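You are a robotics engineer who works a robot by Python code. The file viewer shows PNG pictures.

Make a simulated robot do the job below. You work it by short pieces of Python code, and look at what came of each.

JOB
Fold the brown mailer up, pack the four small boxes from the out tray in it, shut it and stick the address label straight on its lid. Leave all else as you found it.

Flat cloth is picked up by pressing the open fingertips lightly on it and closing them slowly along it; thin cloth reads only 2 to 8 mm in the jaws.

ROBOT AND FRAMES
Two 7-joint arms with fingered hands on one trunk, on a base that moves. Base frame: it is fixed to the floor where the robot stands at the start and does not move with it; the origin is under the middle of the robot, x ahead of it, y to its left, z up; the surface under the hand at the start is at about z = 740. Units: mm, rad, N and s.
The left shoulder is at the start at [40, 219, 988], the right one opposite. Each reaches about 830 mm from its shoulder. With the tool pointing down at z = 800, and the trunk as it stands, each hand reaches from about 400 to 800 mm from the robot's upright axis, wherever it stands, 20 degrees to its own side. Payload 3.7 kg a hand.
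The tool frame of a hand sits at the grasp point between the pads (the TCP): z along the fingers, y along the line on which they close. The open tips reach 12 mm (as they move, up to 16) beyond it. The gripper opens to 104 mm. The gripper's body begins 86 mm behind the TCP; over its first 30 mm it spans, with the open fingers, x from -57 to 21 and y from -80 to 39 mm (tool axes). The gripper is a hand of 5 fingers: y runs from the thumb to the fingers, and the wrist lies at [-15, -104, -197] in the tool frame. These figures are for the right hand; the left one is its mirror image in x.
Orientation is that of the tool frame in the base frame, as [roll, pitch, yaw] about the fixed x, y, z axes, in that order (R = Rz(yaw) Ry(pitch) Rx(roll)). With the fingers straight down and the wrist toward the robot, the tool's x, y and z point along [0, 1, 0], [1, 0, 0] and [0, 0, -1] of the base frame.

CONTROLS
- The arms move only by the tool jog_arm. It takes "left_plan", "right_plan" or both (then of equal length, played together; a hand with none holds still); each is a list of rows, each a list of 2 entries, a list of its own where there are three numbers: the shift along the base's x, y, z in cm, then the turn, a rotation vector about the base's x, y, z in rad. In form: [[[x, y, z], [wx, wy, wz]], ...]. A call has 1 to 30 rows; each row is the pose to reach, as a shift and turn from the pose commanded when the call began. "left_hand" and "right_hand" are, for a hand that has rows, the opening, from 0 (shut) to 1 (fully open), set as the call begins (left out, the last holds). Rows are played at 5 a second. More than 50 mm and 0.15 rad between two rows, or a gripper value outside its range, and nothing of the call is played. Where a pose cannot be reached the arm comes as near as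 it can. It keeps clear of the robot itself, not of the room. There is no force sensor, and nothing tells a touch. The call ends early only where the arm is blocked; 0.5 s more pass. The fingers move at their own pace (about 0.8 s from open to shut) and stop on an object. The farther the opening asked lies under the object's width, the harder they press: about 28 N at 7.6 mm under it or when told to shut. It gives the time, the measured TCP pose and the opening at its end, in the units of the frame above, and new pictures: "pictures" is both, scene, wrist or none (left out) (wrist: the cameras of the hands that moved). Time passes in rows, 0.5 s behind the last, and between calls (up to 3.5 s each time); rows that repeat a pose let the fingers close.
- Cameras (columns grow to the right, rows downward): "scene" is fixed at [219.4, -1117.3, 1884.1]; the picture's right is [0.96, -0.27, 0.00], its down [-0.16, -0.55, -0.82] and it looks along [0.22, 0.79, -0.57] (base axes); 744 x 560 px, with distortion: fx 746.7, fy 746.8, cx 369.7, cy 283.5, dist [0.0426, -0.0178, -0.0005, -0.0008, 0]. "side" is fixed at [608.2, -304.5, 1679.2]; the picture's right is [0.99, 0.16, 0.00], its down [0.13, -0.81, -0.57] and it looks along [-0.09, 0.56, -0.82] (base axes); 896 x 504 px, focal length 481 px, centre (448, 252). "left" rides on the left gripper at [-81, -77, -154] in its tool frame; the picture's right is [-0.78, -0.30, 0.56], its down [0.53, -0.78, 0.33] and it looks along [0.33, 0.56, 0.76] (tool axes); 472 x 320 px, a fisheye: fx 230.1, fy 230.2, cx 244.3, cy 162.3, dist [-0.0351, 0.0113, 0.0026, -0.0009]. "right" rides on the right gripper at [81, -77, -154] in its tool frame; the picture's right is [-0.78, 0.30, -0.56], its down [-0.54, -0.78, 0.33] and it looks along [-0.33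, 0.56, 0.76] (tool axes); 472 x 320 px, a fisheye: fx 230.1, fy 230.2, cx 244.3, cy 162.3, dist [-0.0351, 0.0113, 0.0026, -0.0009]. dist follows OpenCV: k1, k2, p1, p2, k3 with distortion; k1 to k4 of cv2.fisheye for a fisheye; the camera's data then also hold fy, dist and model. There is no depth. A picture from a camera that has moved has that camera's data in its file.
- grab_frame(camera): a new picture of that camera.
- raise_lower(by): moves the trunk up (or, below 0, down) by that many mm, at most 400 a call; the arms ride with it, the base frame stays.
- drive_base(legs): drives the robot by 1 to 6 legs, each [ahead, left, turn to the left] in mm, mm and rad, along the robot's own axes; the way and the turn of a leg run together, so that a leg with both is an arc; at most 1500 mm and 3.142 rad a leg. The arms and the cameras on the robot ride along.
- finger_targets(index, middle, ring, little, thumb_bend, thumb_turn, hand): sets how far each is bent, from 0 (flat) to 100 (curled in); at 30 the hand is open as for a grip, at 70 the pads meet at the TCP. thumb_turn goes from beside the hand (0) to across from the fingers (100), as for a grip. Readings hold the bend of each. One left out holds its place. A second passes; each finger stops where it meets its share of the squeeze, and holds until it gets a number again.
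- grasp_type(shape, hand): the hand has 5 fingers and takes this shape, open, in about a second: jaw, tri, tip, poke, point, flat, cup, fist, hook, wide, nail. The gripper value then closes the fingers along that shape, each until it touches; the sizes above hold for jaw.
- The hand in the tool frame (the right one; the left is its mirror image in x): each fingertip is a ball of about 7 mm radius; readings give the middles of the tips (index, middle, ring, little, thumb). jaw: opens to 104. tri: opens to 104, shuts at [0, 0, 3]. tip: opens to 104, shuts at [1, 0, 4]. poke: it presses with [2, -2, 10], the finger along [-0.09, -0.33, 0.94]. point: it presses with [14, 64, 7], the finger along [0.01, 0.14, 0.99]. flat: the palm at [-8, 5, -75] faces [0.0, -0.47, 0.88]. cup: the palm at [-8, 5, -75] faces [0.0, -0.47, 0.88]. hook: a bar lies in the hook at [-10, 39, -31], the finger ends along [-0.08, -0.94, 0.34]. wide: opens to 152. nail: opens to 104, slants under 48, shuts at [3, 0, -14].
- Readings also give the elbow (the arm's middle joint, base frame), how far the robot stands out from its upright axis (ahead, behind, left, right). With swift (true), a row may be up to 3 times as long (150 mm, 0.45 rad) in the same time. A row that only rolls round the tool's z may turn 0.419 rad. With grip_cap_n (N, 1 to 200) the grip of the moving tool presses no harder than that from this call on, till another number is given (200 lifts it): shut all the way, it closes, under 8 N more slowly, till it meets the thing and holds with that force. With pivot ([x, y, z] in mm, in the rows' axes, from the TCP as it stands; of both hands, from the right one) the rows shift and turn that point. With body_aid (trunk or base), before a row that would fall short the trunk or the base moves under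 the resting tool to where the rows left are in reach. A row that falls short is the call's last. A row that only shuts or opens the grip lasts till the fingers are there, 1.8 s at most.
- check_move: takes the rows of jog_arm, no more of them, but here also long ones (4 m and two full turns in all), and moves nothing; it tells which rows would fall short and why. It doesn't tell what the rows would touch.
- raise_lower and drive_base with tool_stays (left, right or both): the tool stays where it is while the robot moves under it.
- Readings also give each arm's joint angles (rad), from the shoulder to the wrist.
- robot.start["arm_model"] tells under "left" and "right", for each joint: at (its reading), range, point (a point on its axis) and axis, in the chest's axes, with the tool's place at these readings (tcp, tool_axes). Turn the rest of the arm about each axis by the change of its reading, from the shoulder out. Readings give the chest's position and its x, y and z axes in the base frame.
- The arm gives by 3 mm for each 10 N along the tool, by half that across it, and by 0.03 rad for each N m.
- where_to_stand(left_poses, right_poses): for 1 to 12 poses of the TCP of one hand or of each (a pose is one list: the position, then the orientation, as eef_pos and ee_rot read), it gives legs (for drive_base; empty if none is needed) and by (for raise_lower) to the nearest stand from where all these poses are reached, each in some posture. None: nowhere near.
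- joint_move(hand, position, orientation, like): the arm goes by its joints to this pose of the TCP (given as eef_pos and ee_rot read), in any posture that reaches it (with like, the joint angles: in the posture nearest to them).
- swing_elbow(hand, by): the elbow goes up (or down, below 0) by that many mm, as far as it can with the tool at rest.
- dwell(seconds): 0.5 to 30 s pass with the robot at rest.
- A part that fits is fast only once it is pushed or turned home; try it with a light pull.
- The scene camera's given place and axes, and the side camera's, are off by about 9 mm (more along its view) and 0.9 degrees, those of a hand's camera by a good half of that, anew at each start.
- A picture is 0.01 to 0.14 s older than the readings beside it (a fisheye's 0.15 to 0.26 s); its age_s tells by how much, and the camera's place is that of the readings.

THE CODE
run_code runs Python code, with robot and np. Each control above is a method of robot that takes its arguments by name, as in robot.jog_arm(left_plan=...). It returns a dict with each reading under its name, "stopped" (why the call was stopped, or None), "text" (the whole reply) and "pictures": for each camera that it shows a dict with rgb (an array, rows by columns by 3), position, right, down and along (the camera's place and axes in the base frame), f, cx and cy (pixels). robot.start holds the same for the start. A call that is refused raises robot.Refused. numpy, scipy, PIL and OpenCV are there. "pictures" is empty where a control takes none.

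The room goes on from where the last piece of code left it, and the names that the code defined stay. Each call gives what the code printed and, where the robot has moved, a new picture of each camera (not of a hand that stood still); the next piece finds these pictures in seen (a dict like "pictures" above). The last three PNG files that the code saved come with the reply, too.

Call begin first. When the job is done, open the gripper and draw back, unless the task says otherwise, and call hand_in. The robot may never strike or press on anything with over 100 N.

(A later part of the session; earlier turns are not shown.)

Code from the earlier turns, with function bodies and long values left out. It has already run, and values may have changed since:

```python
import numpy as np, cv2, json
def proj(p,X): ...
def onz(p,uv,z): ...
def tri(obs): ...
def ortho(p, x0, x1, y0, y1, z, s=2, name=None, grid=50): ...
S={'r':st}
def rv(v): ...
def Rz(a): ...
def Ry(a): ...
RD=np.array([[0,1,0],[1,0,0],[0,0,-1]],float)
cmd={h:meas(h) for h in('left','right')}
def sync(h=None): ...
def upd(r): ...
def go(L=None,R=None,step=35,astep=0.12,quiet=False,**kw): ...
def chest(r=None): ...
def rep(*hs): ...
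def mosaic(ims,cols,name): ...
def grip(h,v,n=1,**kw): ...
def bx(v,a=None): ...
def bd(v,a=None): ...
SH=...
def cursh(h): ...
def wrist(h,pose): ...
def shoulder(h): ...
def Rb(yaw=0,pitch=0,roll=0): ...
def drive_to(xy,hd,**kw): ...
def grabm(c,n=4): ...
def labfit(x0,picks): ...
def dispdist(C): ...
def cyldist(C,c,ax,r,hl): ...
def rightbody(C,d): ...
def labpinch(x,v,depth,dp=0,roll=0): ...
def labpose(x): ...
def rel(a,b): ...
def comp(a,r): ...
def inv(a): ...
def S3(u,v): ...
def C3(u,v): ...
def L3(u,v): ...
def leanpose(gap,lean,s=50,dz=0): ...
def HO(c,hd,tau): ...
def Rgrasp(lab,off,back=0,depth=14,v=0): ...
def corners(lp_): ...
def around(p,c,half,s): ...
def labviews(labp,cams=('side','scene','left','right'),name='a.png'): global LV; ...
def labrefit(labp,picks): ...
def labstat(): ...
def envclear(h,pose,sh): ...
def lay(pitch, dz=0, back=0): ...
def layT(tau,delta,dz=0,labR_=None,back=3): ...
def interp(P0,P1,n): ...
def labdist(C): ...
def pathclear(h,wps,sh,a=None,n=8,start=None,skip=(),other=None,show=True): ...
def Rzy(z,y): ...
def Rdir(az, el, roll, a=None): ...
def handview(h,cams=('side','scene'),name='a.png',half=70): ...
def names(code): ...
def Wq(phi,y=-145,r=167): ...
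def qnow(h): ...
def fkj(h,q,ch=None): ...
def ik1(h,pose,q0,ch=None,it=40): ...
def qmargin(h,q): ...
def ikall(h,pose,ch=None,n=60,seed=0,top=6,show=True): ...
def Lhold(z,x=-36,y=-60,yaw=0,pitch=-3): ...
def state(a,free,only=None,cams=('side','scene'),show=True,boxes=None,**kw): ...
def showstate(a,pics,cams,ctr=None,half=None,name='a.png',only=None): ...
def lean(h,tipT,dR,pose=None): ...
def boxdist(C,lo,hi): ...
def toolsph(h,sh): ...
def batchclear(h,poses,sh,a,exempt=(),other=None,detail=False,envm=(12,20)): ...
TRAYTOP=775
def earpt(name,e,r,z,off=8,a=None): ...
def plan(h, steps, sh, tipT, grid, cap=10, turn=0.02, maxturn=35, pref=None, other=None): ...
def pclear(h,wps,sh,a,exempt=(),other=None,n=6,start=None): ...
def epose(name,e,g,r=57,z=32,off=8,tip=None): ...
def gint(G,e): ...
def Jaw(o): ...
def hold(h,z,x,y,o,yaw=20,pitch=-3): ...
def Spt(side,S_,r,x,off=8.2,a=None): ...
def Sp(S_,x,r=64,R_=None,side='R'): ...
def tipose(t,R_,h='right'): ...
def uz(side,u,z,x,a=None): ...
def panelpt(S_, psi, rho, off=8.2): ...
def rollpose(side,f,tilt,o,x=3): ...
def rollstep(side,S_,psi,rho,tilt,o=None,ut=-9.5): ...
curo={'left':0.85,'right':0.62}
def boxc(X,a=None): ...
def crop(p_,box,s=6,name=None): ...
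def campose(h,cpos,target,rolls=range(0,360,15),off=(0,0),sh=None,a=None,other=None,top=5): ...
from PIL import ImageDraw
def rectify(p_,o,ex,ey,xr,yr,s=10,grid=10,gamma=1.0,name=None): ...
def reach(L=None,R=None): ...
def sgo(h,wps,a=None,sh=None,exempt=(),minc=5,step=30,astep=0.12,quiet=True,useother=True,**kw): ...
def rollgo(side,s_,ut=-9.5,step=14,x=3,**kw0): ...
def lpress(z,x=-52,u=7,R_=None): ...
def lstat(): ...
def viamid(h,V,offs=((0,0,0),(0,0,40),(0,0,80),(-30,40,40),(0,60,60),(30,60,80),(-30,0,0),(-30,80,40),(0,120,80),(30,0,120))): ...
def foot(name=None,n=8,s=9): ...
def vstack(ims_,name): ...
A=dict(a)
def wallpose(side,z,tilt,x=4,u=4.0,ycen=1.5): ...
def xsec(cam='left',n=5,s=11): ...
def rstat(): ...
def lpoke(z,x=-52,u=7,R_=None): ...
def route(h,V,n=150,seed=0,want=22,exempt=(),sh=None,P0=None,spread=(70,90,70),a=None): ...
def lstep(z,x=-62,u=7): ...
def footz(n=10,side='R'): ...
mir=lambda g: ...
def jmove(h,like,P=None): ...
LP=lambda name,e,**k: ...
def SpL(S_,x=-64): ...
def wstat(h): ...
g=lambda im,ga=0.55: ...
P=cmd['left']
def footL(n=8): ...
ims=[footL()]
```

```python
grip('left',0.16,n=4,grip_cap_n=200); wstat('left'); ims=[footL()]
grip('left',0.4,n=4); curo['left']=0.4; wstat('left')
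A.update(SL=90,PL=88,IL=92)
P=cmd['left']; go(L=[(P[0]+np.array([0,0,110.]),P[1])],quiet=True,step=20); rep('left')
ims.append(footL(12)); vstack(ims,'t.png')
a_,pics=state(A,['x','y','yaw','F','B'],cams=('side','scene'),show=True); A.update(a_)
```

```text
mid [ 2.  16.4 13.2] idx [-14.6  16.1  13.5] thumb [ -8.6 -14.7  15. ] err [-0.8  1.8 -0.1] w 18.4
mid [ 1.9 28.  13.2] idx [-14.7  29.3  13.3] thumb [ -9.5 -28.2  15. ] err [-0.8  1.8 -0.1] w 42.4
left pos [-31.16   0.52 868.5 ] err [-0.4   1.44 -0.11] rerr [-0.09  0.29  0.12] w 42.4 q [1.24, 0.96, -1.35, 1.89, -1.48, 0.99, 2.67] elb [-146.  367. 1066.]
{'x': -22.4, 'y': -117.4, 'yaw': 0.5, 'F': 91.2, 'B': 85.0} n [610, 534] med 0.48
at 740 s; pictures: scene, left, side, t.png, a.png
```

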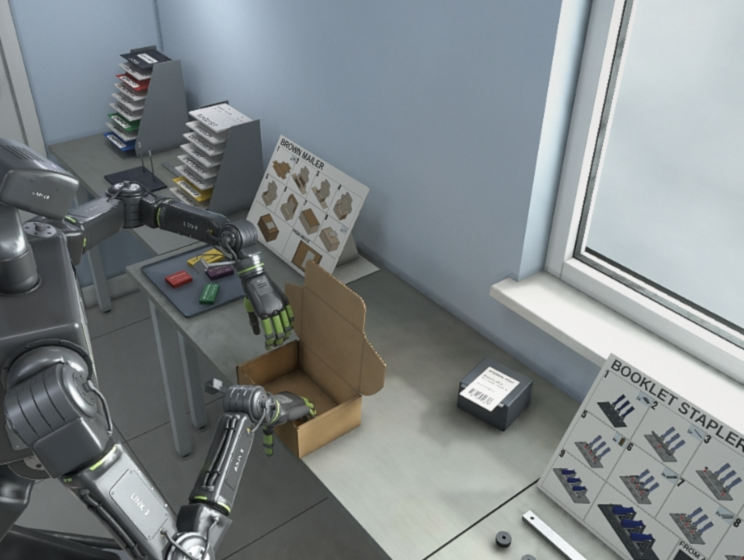

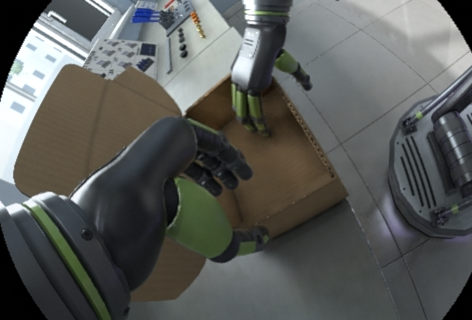

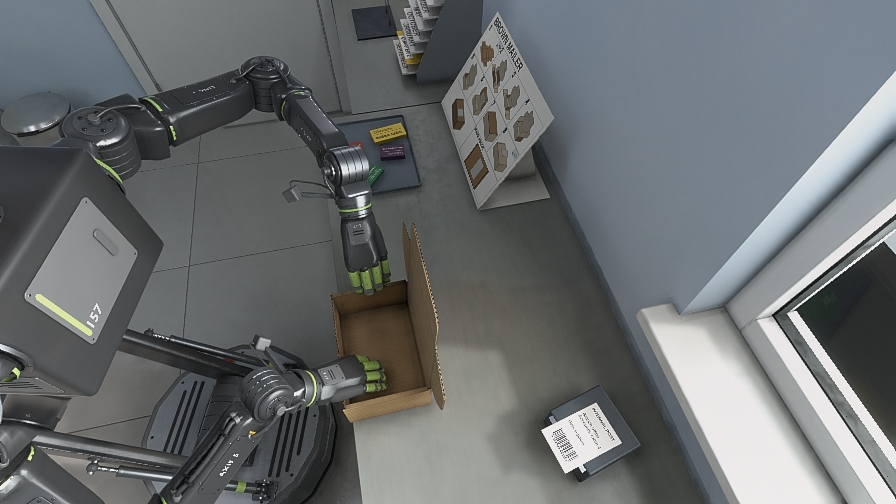

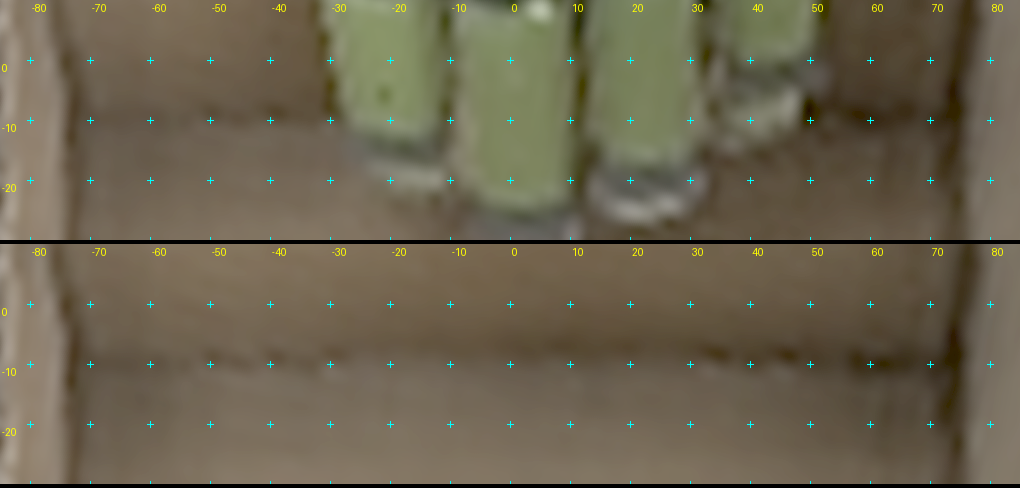

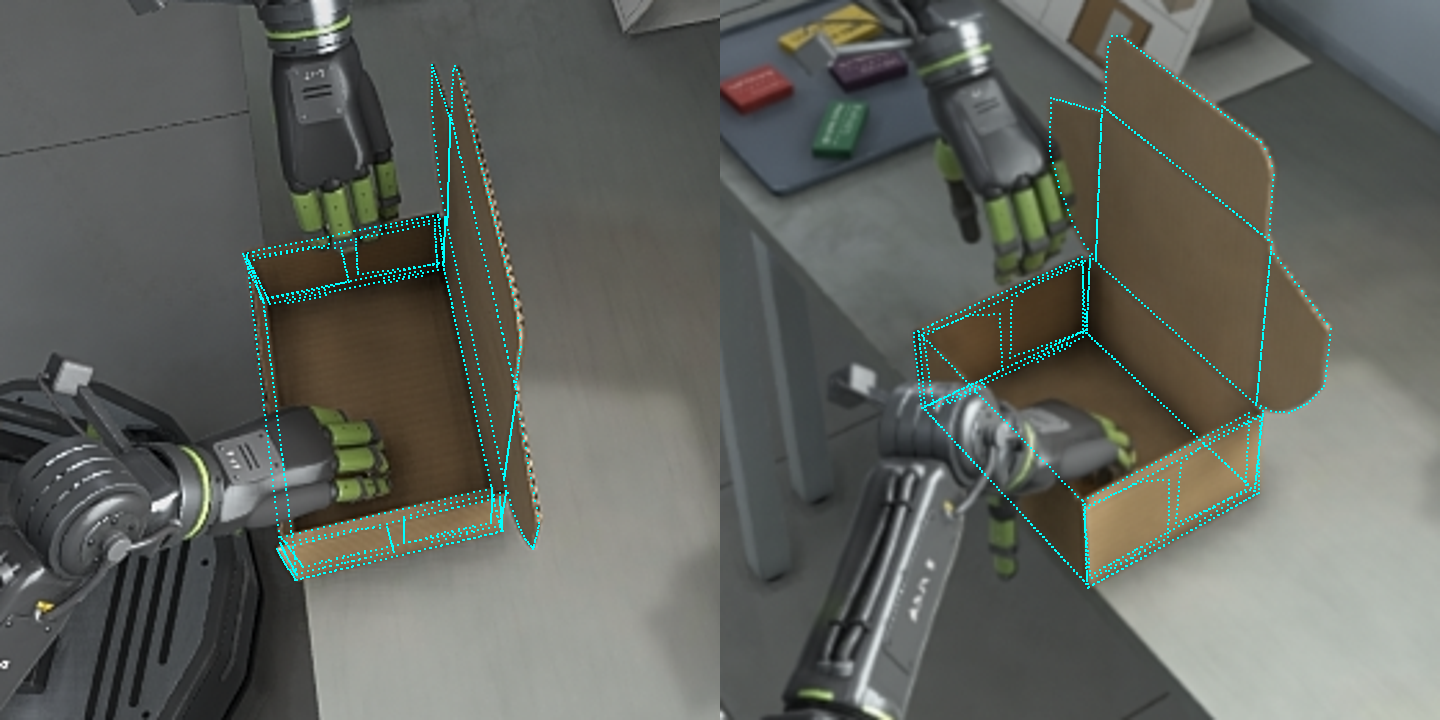

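```python
go(R=[hold('right',770,-15,-42,0.85)],quiet=True)
sgo('right',[hold('right',860,-15,-42,0.85),(np.array([-150.,-380,930]),Rz(-5)@Ry(-25)@RD)],minc=5)
P=cmd['left']
sgo('left',[(P[0]+np.array([-20,130,50]),P[1])],minc=5)
drive_to((-520,20),0); rep()
a_,pics=state(A,['x','y','yaw','F','B'],cams=('side','scene'),show=False); A.update(a_)
print(TRAYTOP)
```

```text
right moved; least clearance 20 wp0 F-th1; err 1.0
left moved; least clearance 41 wp0 PL-mid3; err 2.0
robot (array([-520.89,   24.32]), np.float64(-0.04112488746329035)) chest [-521.6   19.1 1126.8]
left pos [-138.29  282.12  917.1 ] err [0. 0. 0.] rerr [0. 0. 0.] w 42.4 q [1.23, 1.35, -1.22, 2.0, -1.2, 1.12, 2.38] elb [-396.  543. 1105.]
right pos [-104.02 -237.12  930.2 ] err [0. 0. 0.] rerr [0. 0. 0.] w 88.2 q [-0.08, 0.94, 0.06, 2.5, 0.54, -1.12, 0.6] elb [-477. -458.  938.]
{'x': -22.6, 'y': -117.2, 'yaw': 0.6, 'F': 91.4, 'B': 84.7} n [654, 514] med 0.48
775
at 748 s; pictures: scene, right, left, side
```

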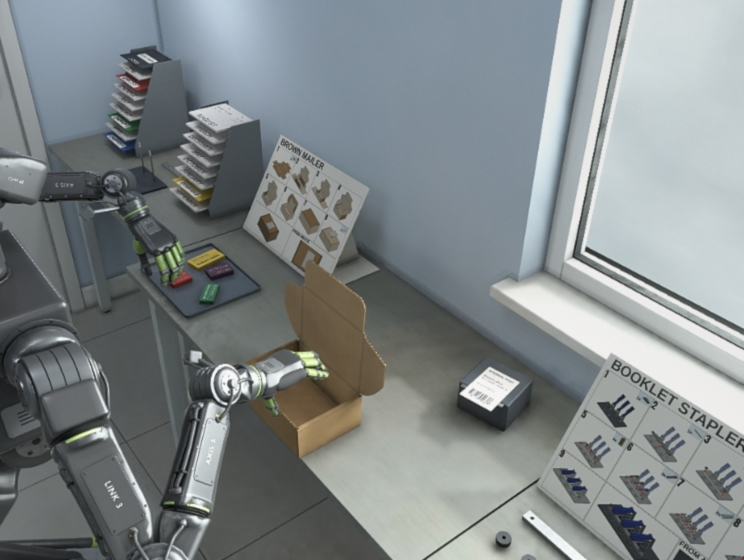

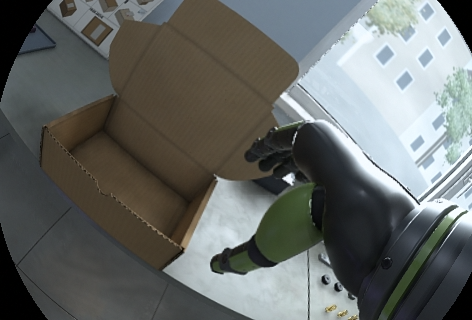

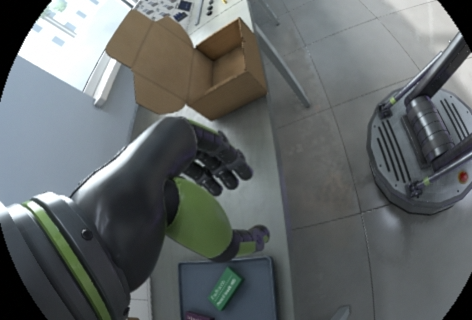

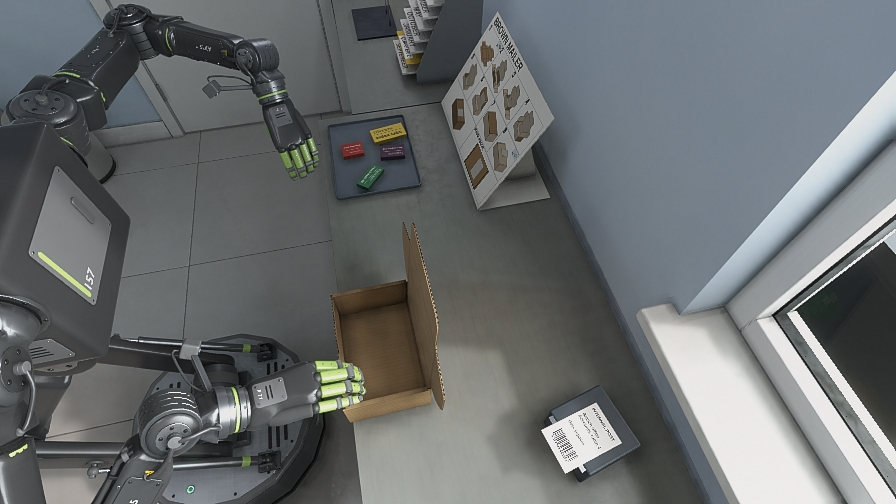

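```python
upd(robot.raise_lower(by=80)); sync(); print(chest()[0])
sgo('right',[(np.array([-130.,-430,940]),Rz(-5)@Ry(-25)@RD)],minc=8)
VF=(np.array([-130.,300,960]),Rz(-10)@Ry(-25)@RD)
print(np.linalg.norm(wrist('left',VF)-shoulder('left')))
sol=ikall('left',VF,n=30)
```

```text
[-520.45   19.28 1207.8 ]
right moved; least clearance 113 wp0 torso-cam; err 2.7
239.12700704698
margin 0.96 [ 0.7   1.61 -1.28  2.47 -0.12 -0.71  1.58] elbow [-474.  555. 1207.]
margin 0.96 [ 0.58  1.61 -1.16  2.47 -0.12 -0.71  1.58] elbow [-473.  555. 1209.]
margin 0.94 [ 1.06  1.61 -1.63  2.47 -0.1  -0.71  1.55] elbow [-477.  555. 1204.]
margin 0.85 [ 1.15  1.61 -1.71  2.47 -0.1  -0.71  1.55] elbow [-477.  555. 1203.]
margin 0.79 [-0.36  1.72 -0.28  2.47 -0.24 -0.74  1.79] elbow [-451.  552. 1242.]
margin 0.74 [-0.24  0.33  0.37  2.47  0.64 -1.21 -0.09] elbow [-536.  349.  916.]
at 752 s; pictures: scene, right, left, side
```

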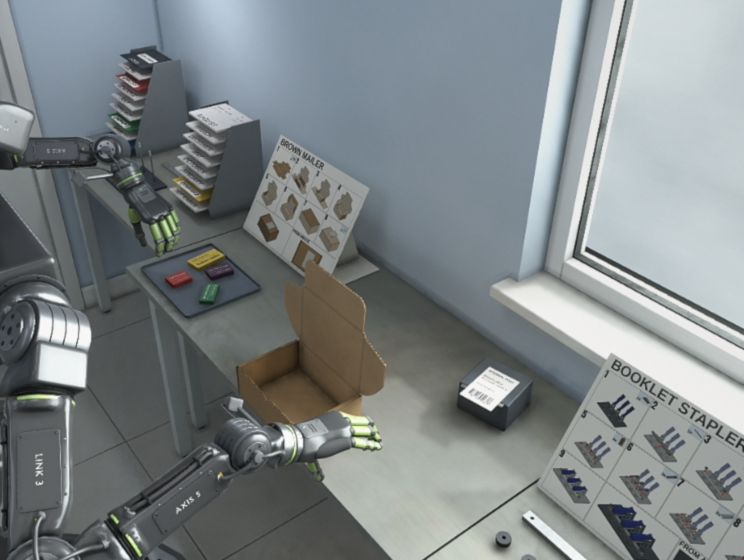

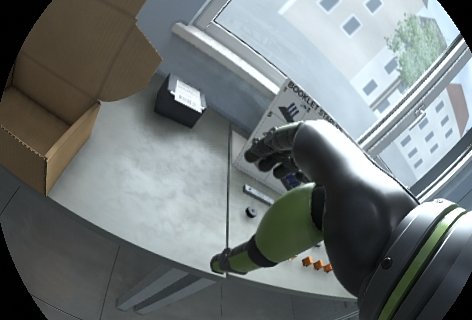

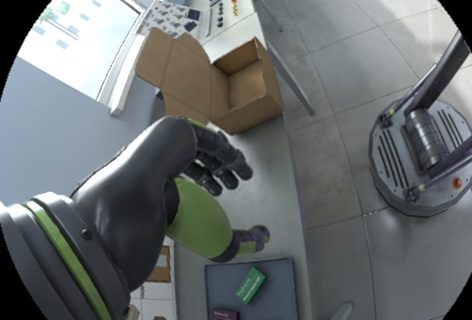

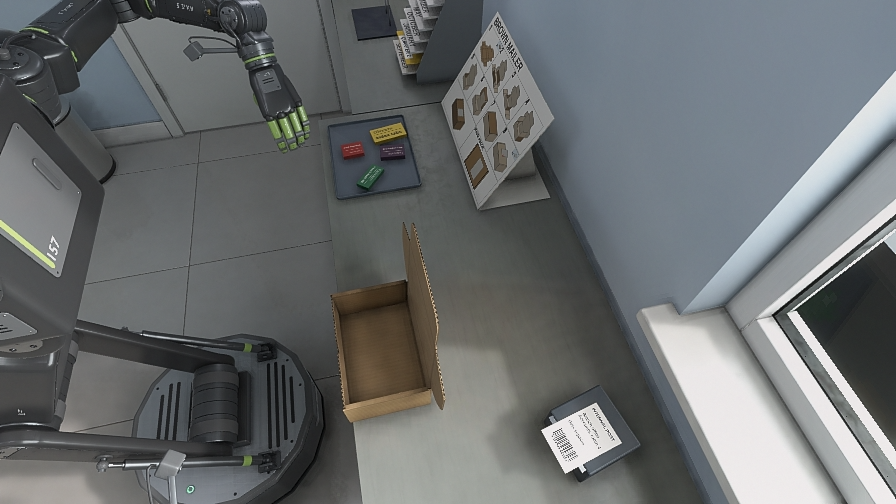

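```python
VF=(np.array([-50.,330,960]),Rz(-10)@Ry(-25)@RD)
jmove('left',[0.5,1.1,-1.1,2.2,-0.1,-0.8,1.2],VF)
grip('left',0.8,n=2); curo['left']=0.8
c=campose('left',np.array([20.,440,980]),np.array([50.,470,750]),off=(0.35,-0.25),top=4)
```

```text
left pos [-50.31 330.79 959.1 ] err [0. 0. 0.] rerr [0. 0. 0.] w 42.5 q [0.69, 1.47, -1.07, 2.2, 0.22, -0.57, 1.28] elb [-446.  553. 1173.]
at 756 s; pictures: scene, left, side
```

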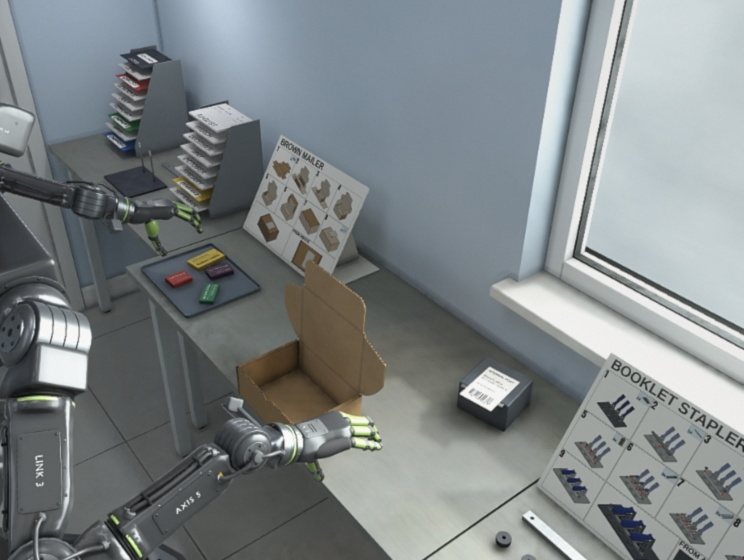

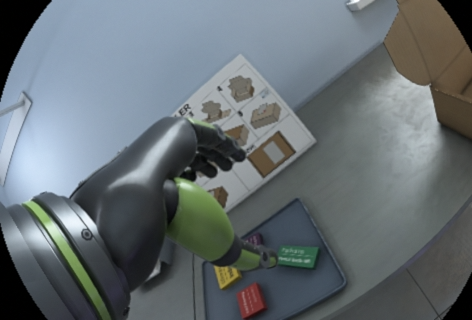

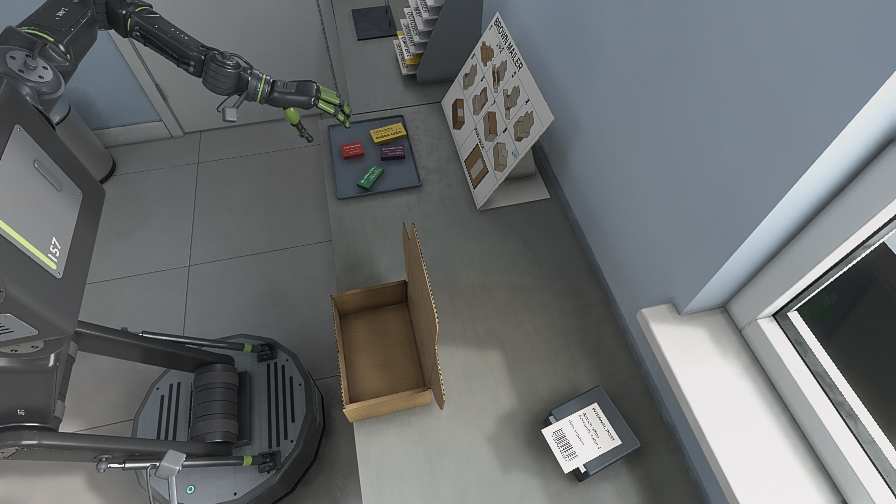

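```python
sgo('left',[(np.array([10.,520,860]),Rz(0)@Ry(0)@RD)],minc=8); t1=grabm('left',8)
sgo('left',[(np.array([100.,560,840]),Rz(0)@Ry(8)@RD)],minc=8); t2=grabm('left',8)
t3=grabm('side',10); t4=grabm('scene',10)
ims=[ortho(p_,-70,170,330,600,760,s=3.2,grid=25) for p_ in (t1,t2,t3,t4)]
mosaic(ims,2,'z.png')
mosaic([crop(t1,(160,100,472,320),s=3),crop(t2,(160,100,472,320),s=3)],2,'t.png')
```

```text
left moved; least clearance 66 wp0 tray-idx3; err 3.1
left hand would fall short: row 1 (row 1: the arm is stretched; short by 15.0 mm and 0.017 rad; the last pose is in reach with the trunk moved by -100.0 mm; with body_aid the robot looks for a place from which the rows are in reach)
Traceback (most recent call last):
  File "code214", line 3, in <module>
    sgo('left',[(np.array([100.,560,840]),Rz(0)@Ry(8)@RD)],minc=8); t2=grabm('left',8)
    ~~~^^^^^^^^^^^^^^^^^^^^^^^^^^^^^^^^^^^^^^^^^^^^^^^^^^^^^^^^^^^
  File "code136", line 20, in sgo
    if not reach(**{key:wps}): raise RuntimeError('reach')
                               ^^^^^^^^^^^^^^^^^^^^^^^^^^^
RuntimeError: reach
at 758 s; pictures: scene, left, side
```

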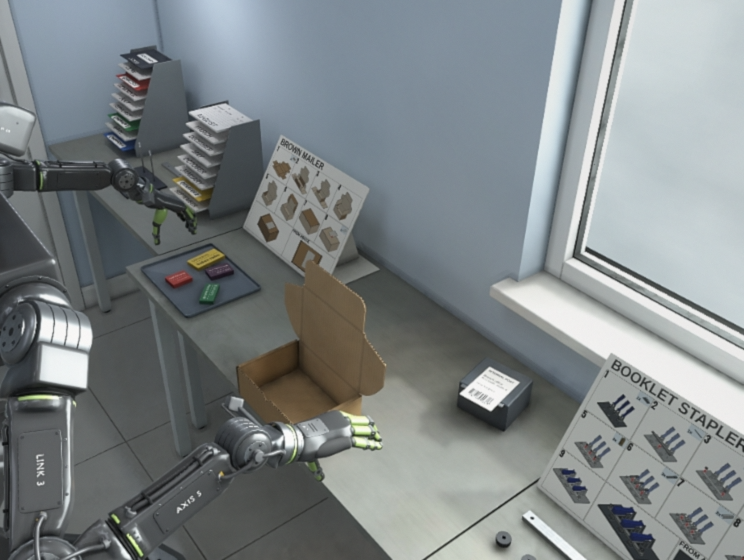

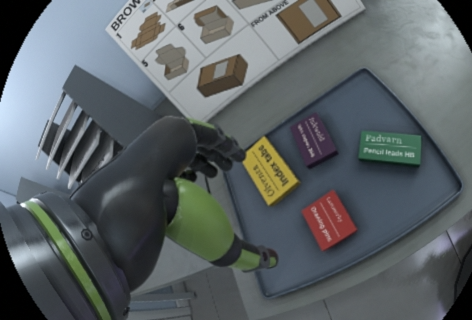

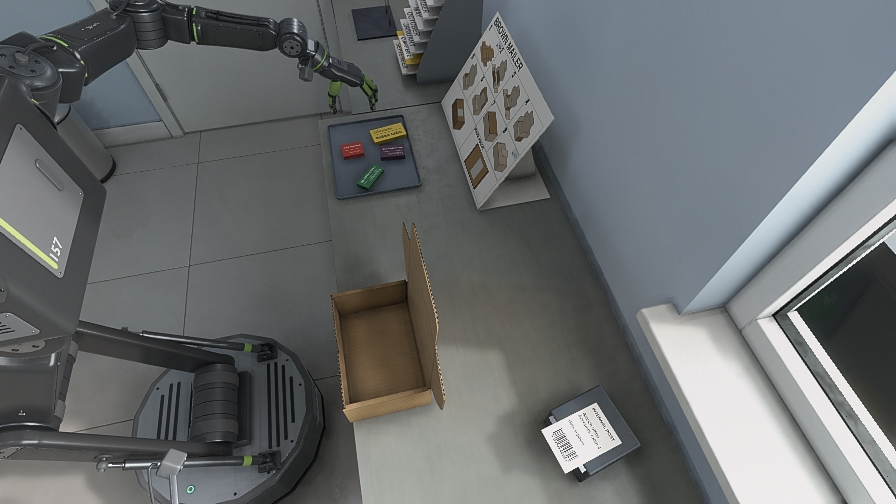

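```python
sgo('left',[(np.array([60.,560,830]),Rz(15)@Ry(0)@RD)],minc=8); t2=grabm('left',8)
t3=grabm('side',10); t4=grabm('scene',10)
ims=[ortho(p_,-70,170,330,600,760,s=3.2,grid=25) for p_ in (t1,t2,t3,t4)]
mosaic(ims,2,'z.png')
mosaic([crop(t1,(200,100,472,320),s=3),crop(t2,(200,70,472,290),s=3)],2,'t.png')
```

```text
left moved; least clearance 36 wp0 tray-idx3; err 3.3
at 760 s; pictures: scene, left, side, z.png, t.png
```

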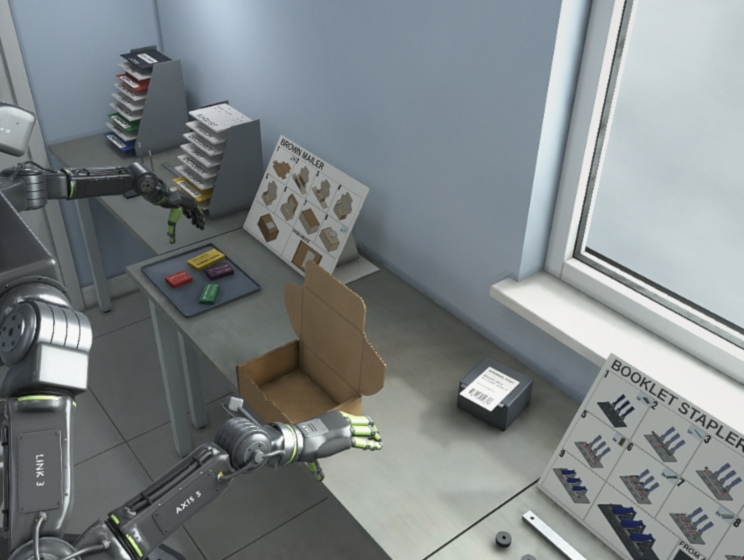

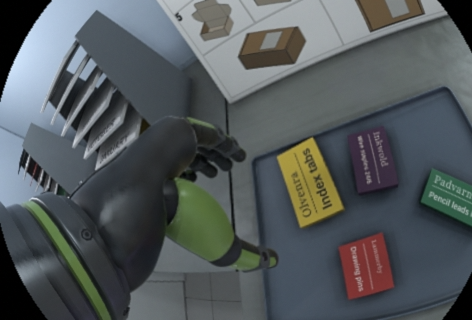

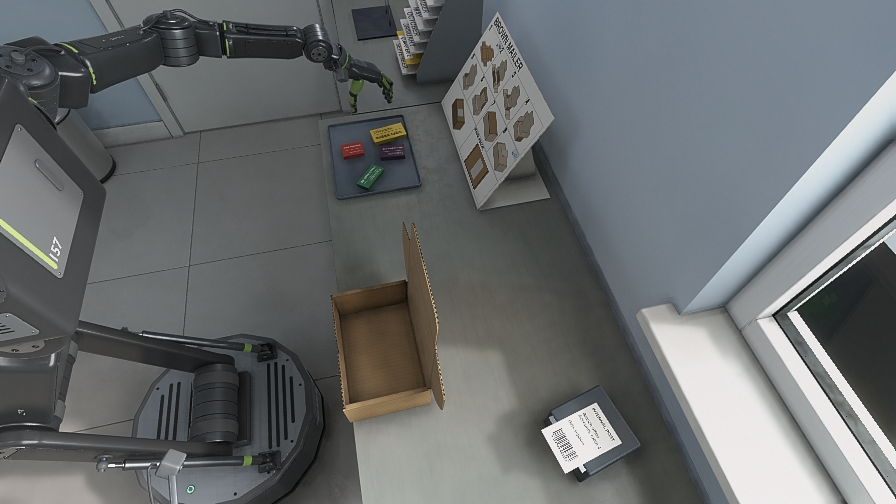

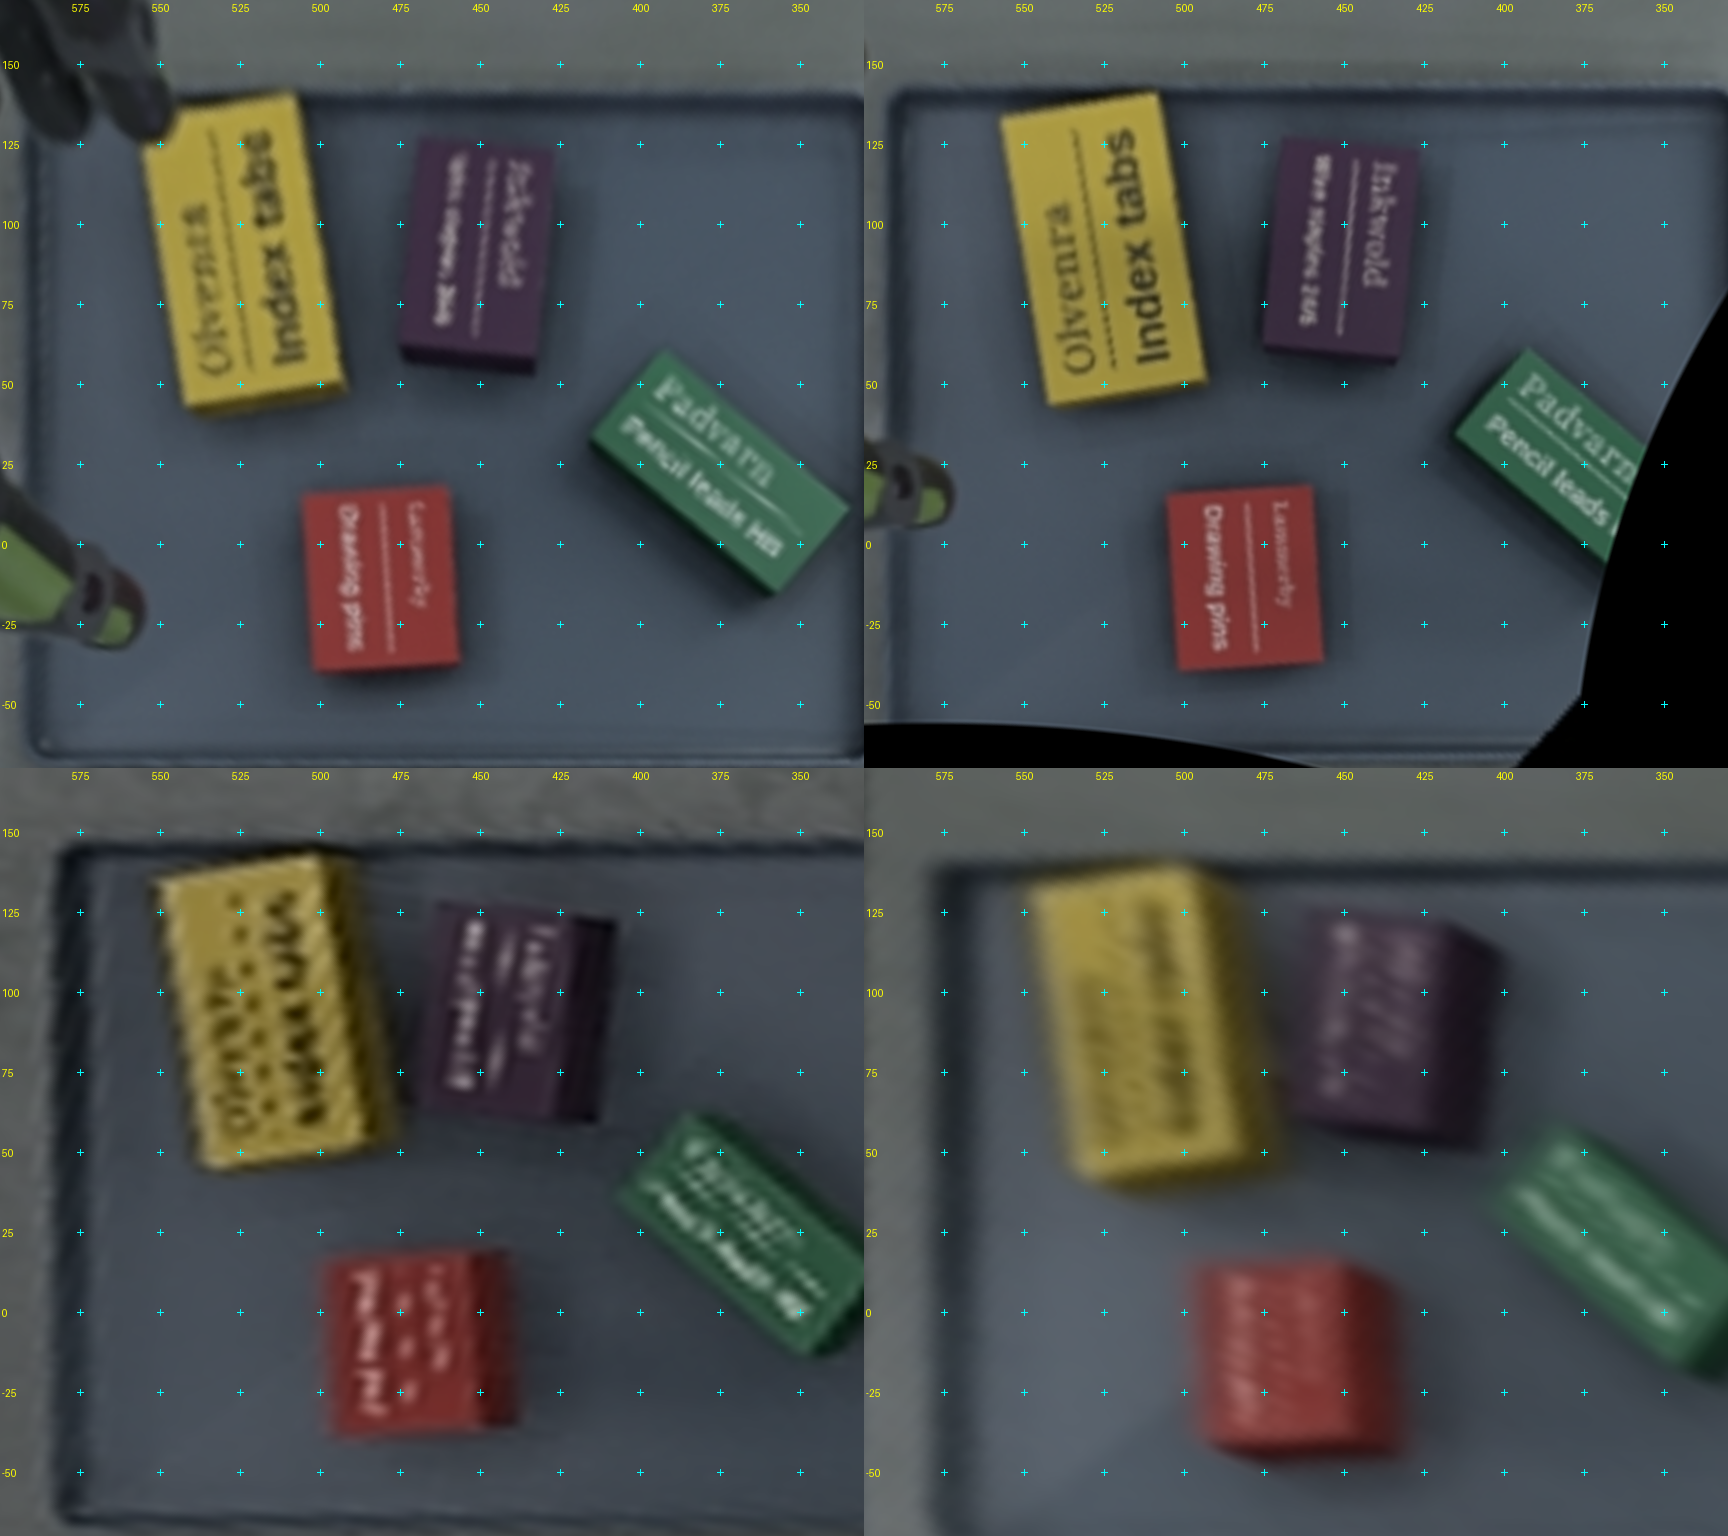

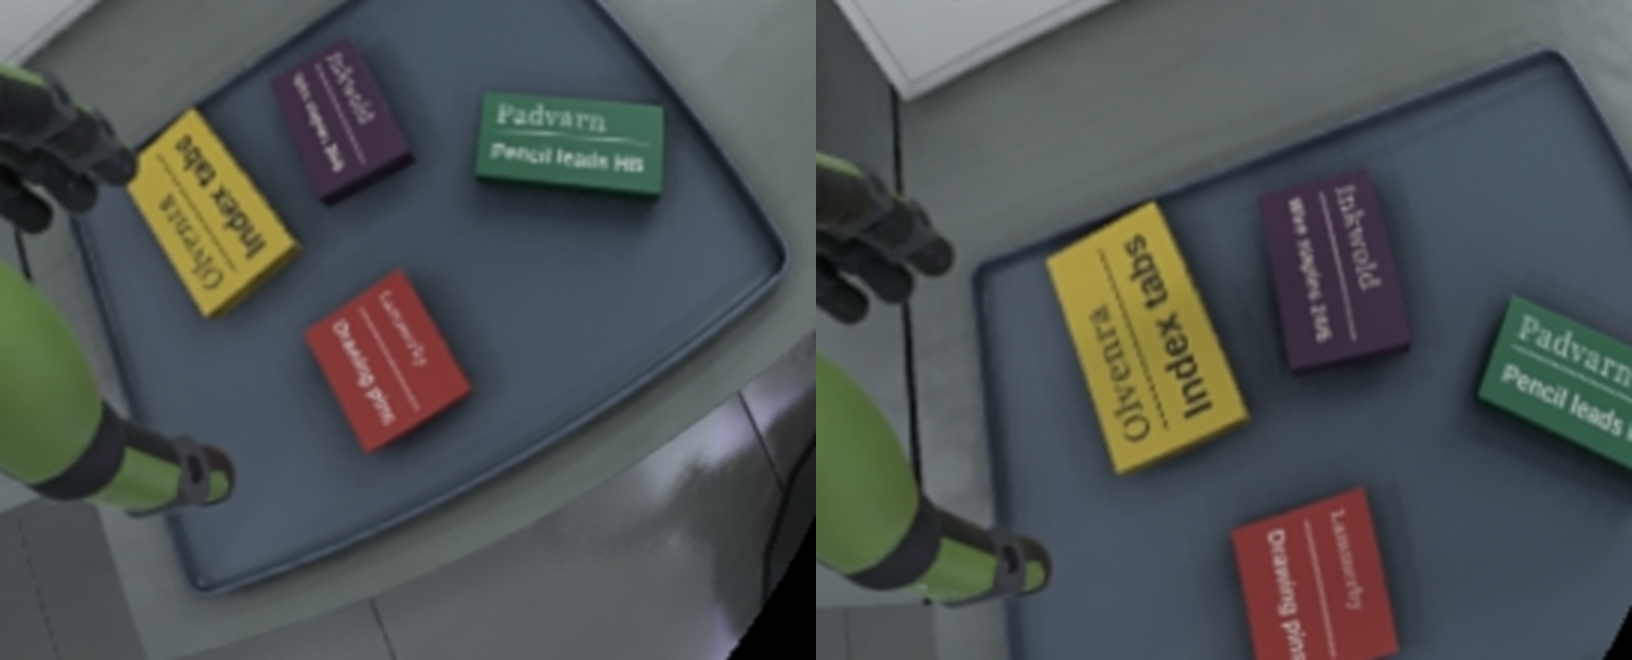

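```python
def o2p(p_,u,v,z=760): return proj(p_,np.array([[170-v/3.2,600-u/3.2,z]]))[0]
obs={'yellow':[((293,92),(293,92),(318,85)),((345,381),(342,381),(368,372)),((184,406),(185,405),(205,400))],
 'purple':[((419,137),(418,137),(440,134)),((554,150),(555,150),(575,147)),((536,358),(534,358),(556,353)),((402,345),(400,345),(420,340))],
 'red':[((303,494),(303,494),(325,490)),((449,485),(448,485),(471,483)),((460,662),(460,661),(478,660)),((315,671),(315,670),(333,668))],
 'green':[((666,351),(665,349),(693,345)),((590,437),(590,435),(618,428))]}
for k,v in obs.items():
    print(k,[tri([(t1,o2p(t1,*a)),(t2,o2p(t2,*b))])[0].round(1).tolist() for a,b,c in v])
    print('   +side',[tri([(t1,o2p(t1,*a)),(t2,o2p(t2,*b)),(t3,o2p(t3,*c))])[0].round(1).tolist() for a,b,c in v])
ITEM={'yellow':dict(c=[92.2,525.2],L=92,W=50.5,ang=9.1,H=14),'purple':dict(c=[92.6,450.7],L=65.2,W=42.3,ang=-4.8,H=16),
      'red':dict(c=[-10.6,480.7],L=55.4,W=45.5,ang=3.7,H=16),'green':dict(c=[22.4,374.9],L=75.8,W=35.8,ang=49.6,H=13)}
for it in ITEM.values(): it['z0']=743.
def itemclear(h,P,sh,skip=()):
    Ct,r,nm=toolsph(h,sh); C=Ct@P[1].T+P[0]; best=(999,'')
    for k,it in ITEM.items():
        if k in skip: continue
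        Q=(C-np.r_[it['c'],it['z0']])@Rz(it['ang'])
        d=boxdist(Q,(-it['L']/2,-it['W']/2,0),(it['L']/2,it['W']/2,it['H']))-r
        if d.min()<best[0]: best=(round(float(d.min()),1),k+'-'+nm[d.argmin()])
    return best
print(SH['jaw0'],SH['jaw1'],SH['tri0'],Jaw(0.6))
for w_ in (50.5,42.3):
  o=(w_+9)/104
  for yaw in (0,-10,-20):
    out=[]
    for x in (-5,0,5,10,15):
        P=(bx([x,-42,15]),Rb(yaw,0,0))
        b,w=batchclear('left',[P],Jaw(o),A,[('base','*'),('table','*')],None,True); out.append('%d:%.0f %s'%(x,b[0],w[0]))
    print(w_,yaw,out)
```

```text
yellow [[141.3, 508.4, 760.0], [51.2, 492.8, 759.2], [43.6, 542.7, 758.9]]
   +side [[145.2, 509.6, 753.3], [53.7, 493.9, 752.1], [45.3, 544.9, 752.8]]
purple [[127.5, 469.3, 759.4], [122.7, 426.8, 760.7], [58.4, 432.7, 759.1], [62.4, 474.8, 759.3]]
   +side [[129.7, 469.3, 754.9], [125.4, 426.0, 755.4], [60.0, 432.3, 754.4], [64.1, 475.1, 754.5]]
red [[15.6, 505.3, 760.0], [18.5, 459.9, 759.7], [-36.8, 456.3, 759.1], [-39.6, 501.8, 759.0]]
   +side [[16.8, 506.7, 753.1], [19.4, 459.9, 753.9], [-36.8, 456.3, 755.0], [-39.6, 502.6, 754.5]]
green [[61.5, 391.4, 757.5], [34.3, 415.3, 758.0]]
   +side [[62.8, 390.3, 753.4], [35.9, 414.5, 752.6]]
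[[6, 7, 4], [-11, 7, 4], [-27, 8, 0], [-42, 10, -12], [0, -8, 3]] [[6, 59, 3], [-11, 59, 4], [-28, 60, 0], [-43, 57, -19], [0, -60, 2]] [[9, 7, 4], [-9, 7, 4], [-25, -8, -56], [-36, -9, -62], [0, -8, 3]] [[  6.   38.2   3.4]
 [-11.   38.2   4. ]
 [-27.6  39.2   0. ]
 [-42.6  38.2 -16.2]
 [  0.  -39.2   2.4]]
50.5 0 ['-5:19 B-mid1', '0:14 B-mid1', '5:9 B-mid1', '10:4 B-mid1', '15:-1 B-mid1']
50.5 -10 ['-5:18 B-mid1', '0:13 B-mid1', '5:8 B-mid1', '10:3 B-mid1', '15:-2 B-mid1']
50.5 -20 ['-5:18 B-ring1', '0:13 B-ring1', '5:8 B-ring1', '10:3 B-ring1', '15:-2 B-ring1']
42.3 0 ['-5:21 B-mid1', '0:16 B-mid1', '5:11 B-mid1', '10:6 B-mid1', '15:1 B-mid1']
42.3 -10 ['-5:20 B-mid1', '0:15 B-mid1', '5:10 B-mid1', '10:5 B-mid1', '15:0 B-mid1']
42.3 -20 ['-5:19 B-ring1', '0:14 B-ring1', '5:9 B-ring1', '10:4 B-ring1', '15:-1 B-ring1']
at 760 s; pictures: none, as the robot has not moved
```

```python
mosaic([crop(t3,(340,0,500,130),s=5),crop(t4,(150,90,280,240),s=5)],2,'z.png')
print(onz(t3,np.array([[415,83],[405,72],[355,40],[397,36]]),740).round())
print(onz(t4,np.array([[210,218],[258,200]]),740).round())
```

```text
[[ 212.  739.  740.]
 [ 192.  800.  740.]
 [  59. 1007.  740.]
 [ 200. 1000.  740.]]
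[[221. 739. 740.]
 [399. 754. 740.]]
at 760 s; pictures: z.png
```

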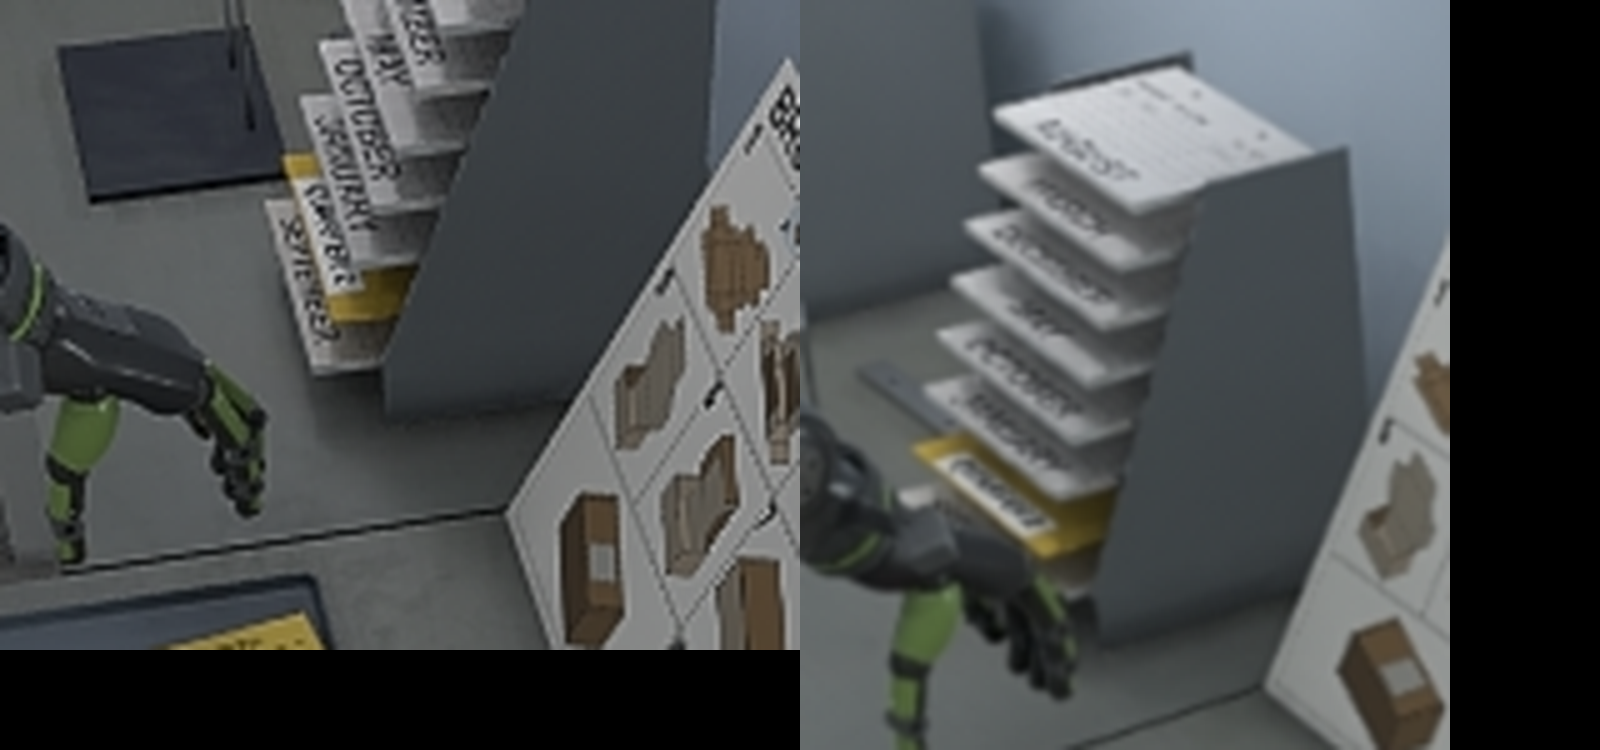

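```python
sgo('right',[(np.array([-200.,-560,990]),Rz(-25)@Ry(-30)@RD)],minc=8)
sgo('left',[(np.array([-30.,300,920]),Rz(-45)@Ry(-5)@RD)],minc=8)
drive_to((-450,300),0)
upd(robot.raise_lower(by=-45)); sync(); rep()
def pickpose(k,z,flip=0,dl=3):
    it=ITEM[k]; R_=Rz(it['ang']-90+flip)@RD
    return (np.r_[it['c'],z]+R_@np.array([-dl,0,0.]),R_)
for k in ITEM:
    P=pickpose(k,754); o=(ITEM[k]['W']+13)/104
    sol=ikall('left',P,n=10,show=False)
    print(k,itemclear('left',P,Jaw(o),skip=(k,)),itemclear('left',P,Jaw(o)),round(np.linalg.norm(wrist('left',P)-shoulder('left'))),sol[0][:2] if sol else None)
```

```text
right moved; least clearance 192 wp0 table-th3; err 1.4
left moved; least clearance 40 wp0 tray-th3; err 3.6
robot (array([-451.28,  296.75]), np.float64(0.13076245107595952)) chest [-450.03  298.5  1208.2 ]
left pos [ 39.48 577.43 876.1 ] err [0. 0. 0.] rerr [0. 0. 0.] w 82.9 q [0.96, 1.19, -1.14, 1.76, 1.57, -0.78, -0.36] elb [-300.  807. 1099.]
right pos [-129.45 -280.87  944.4 ] err [0. 0. 0.] rerr [0. 0. 0.] w 88.2 q [-0.81, 0.65, 1.02, 2.15, 0.79, -0.71, 0.27] elb [-580. -126.  993.]
yellow (-0.4, 'purple-mid2') (-0.4, 'purple-mid2') 556 (np.float64(0.950858534870902), array([ 1.05,  0.67, -1.33,  0.99, -1.2 ,  1.06,  1.78]))
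purple (4.9, 'yellow-th3') (4.9, 'yellow-th3') 569 (np.float64(0.885353699767716), array([ 1.2 ,  0.48, -1.61,  0.88, -0.99,  1.07,  1.6 ]))
red (21.0, 'green-ring2') (6.5, 'red-mid3') 465 (np.float64(0.9706628432934341), array([ 0.97,  0.88, -1.4 ,  1.54, -1.35,  0.89,  2.03]))
green (40.9, 'purple-lit3') (6.5, 'green-idx3') 427 (np.float64(0.7266234386383106), array([ 1.23,  0.64, -1.84,  1.73,  0.71, -0.64,  0.81]))
at 767 s; pictures: scene, right, left, side
```

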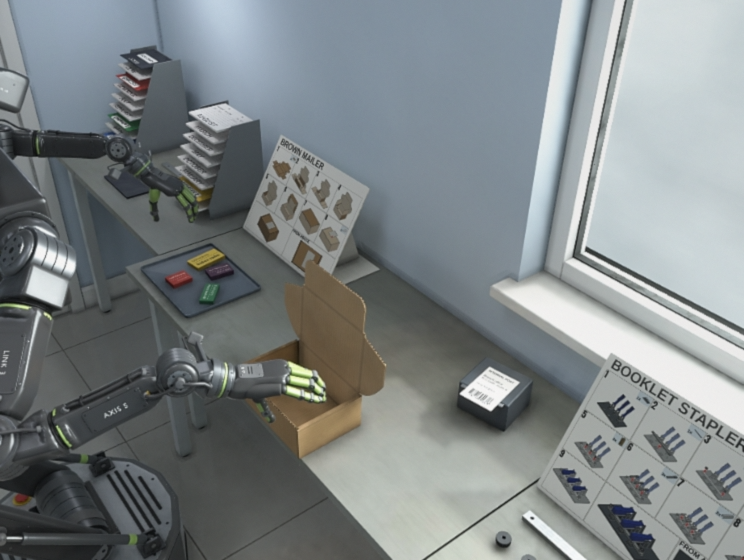

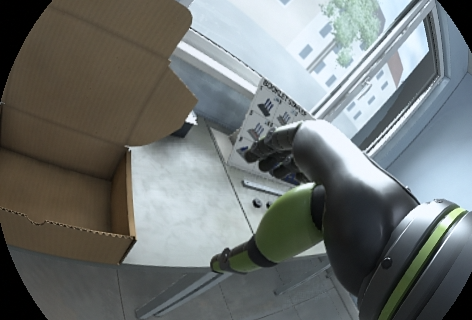

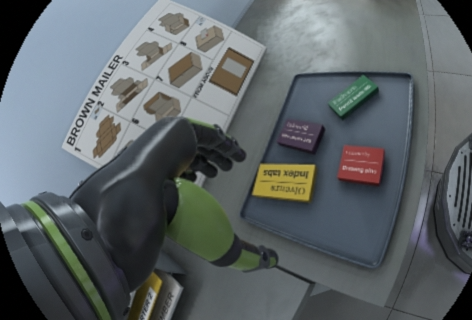

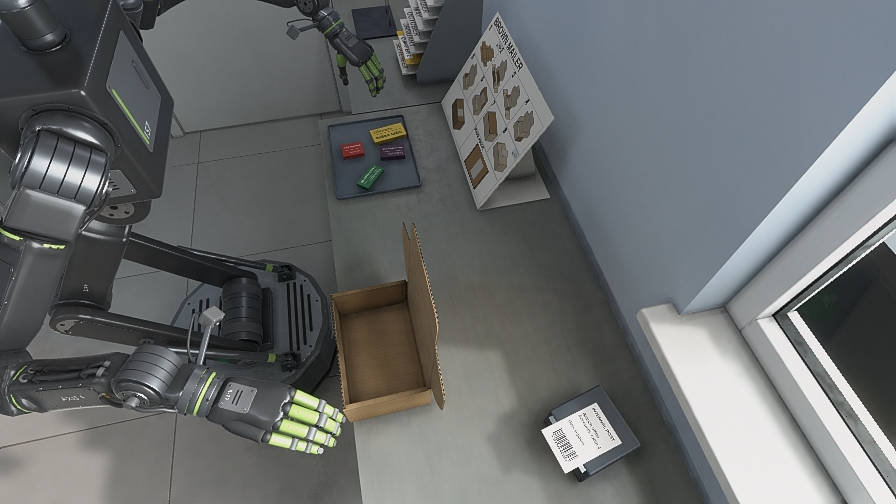

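```python
def itemcorners(it,top=True):
    R_=Rz(it['ang']); z=it['z0']+(it['H'] if top else 0)
    return np.array([np.r_[it['c'],z]+R_@np.array([sx*it['L']/2,sy*it['W']/2,0]) for sx,sy in ((1,1),(1,-1),(-1,-1),(-1,1))])
def showitems(p_,box=None,s=4,keys=None):
    box=box or (0,0,p_['rgb'].shape[1],p_['rgb'].shape[0]); im=crop(p_,box,s=s).point(lambda v:int(255*(v/255)**0.7)); d=ImageDraw.Draw(im)
    for k,it in ITEM.items():
        if keys and k not in keys: continue
        for top in (True,False):
            C=itemcorners(it,top)
            for i in range(4):
                X=np.linspace(C[i],C[(i+1)%4],14 if top else 5); uv=(proj(p_,X)+0.5-np.array(box[:2]))*s
                for u,v in uv: d.ellipse([u-1.2,v-1.2,u+1.2,v+1.2],fill=(0,255,255) if top else (255,0,255))
    return im
o=(ITEM['purple']['W']+13)/104; grip('left',o,n=2); curo['left']=o
sgo('left',[pickpose('purple',850),pickpose('purple',800)],minc=5,exempt=[('tray','*')]); rep('left')
t5=grabm('left',6); showitems(t5,(150,60,472,320),s=4).save('z.png')
```

```text
left moved; least clearance 49 wp1 table-mid3; err 1.0
left pos [ 90.55 451.25 800.1 ] err [0.94 0.3  0.1 ] rerr [-0.01  0.29  0.23] w 54.5 q [1.09, 0.52, -1.2, 1.01, 1.8, -1.27, -1.36] elb [-154.  661. 1042.]
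at 771 s; pictures: scene, left, side, z.png
```

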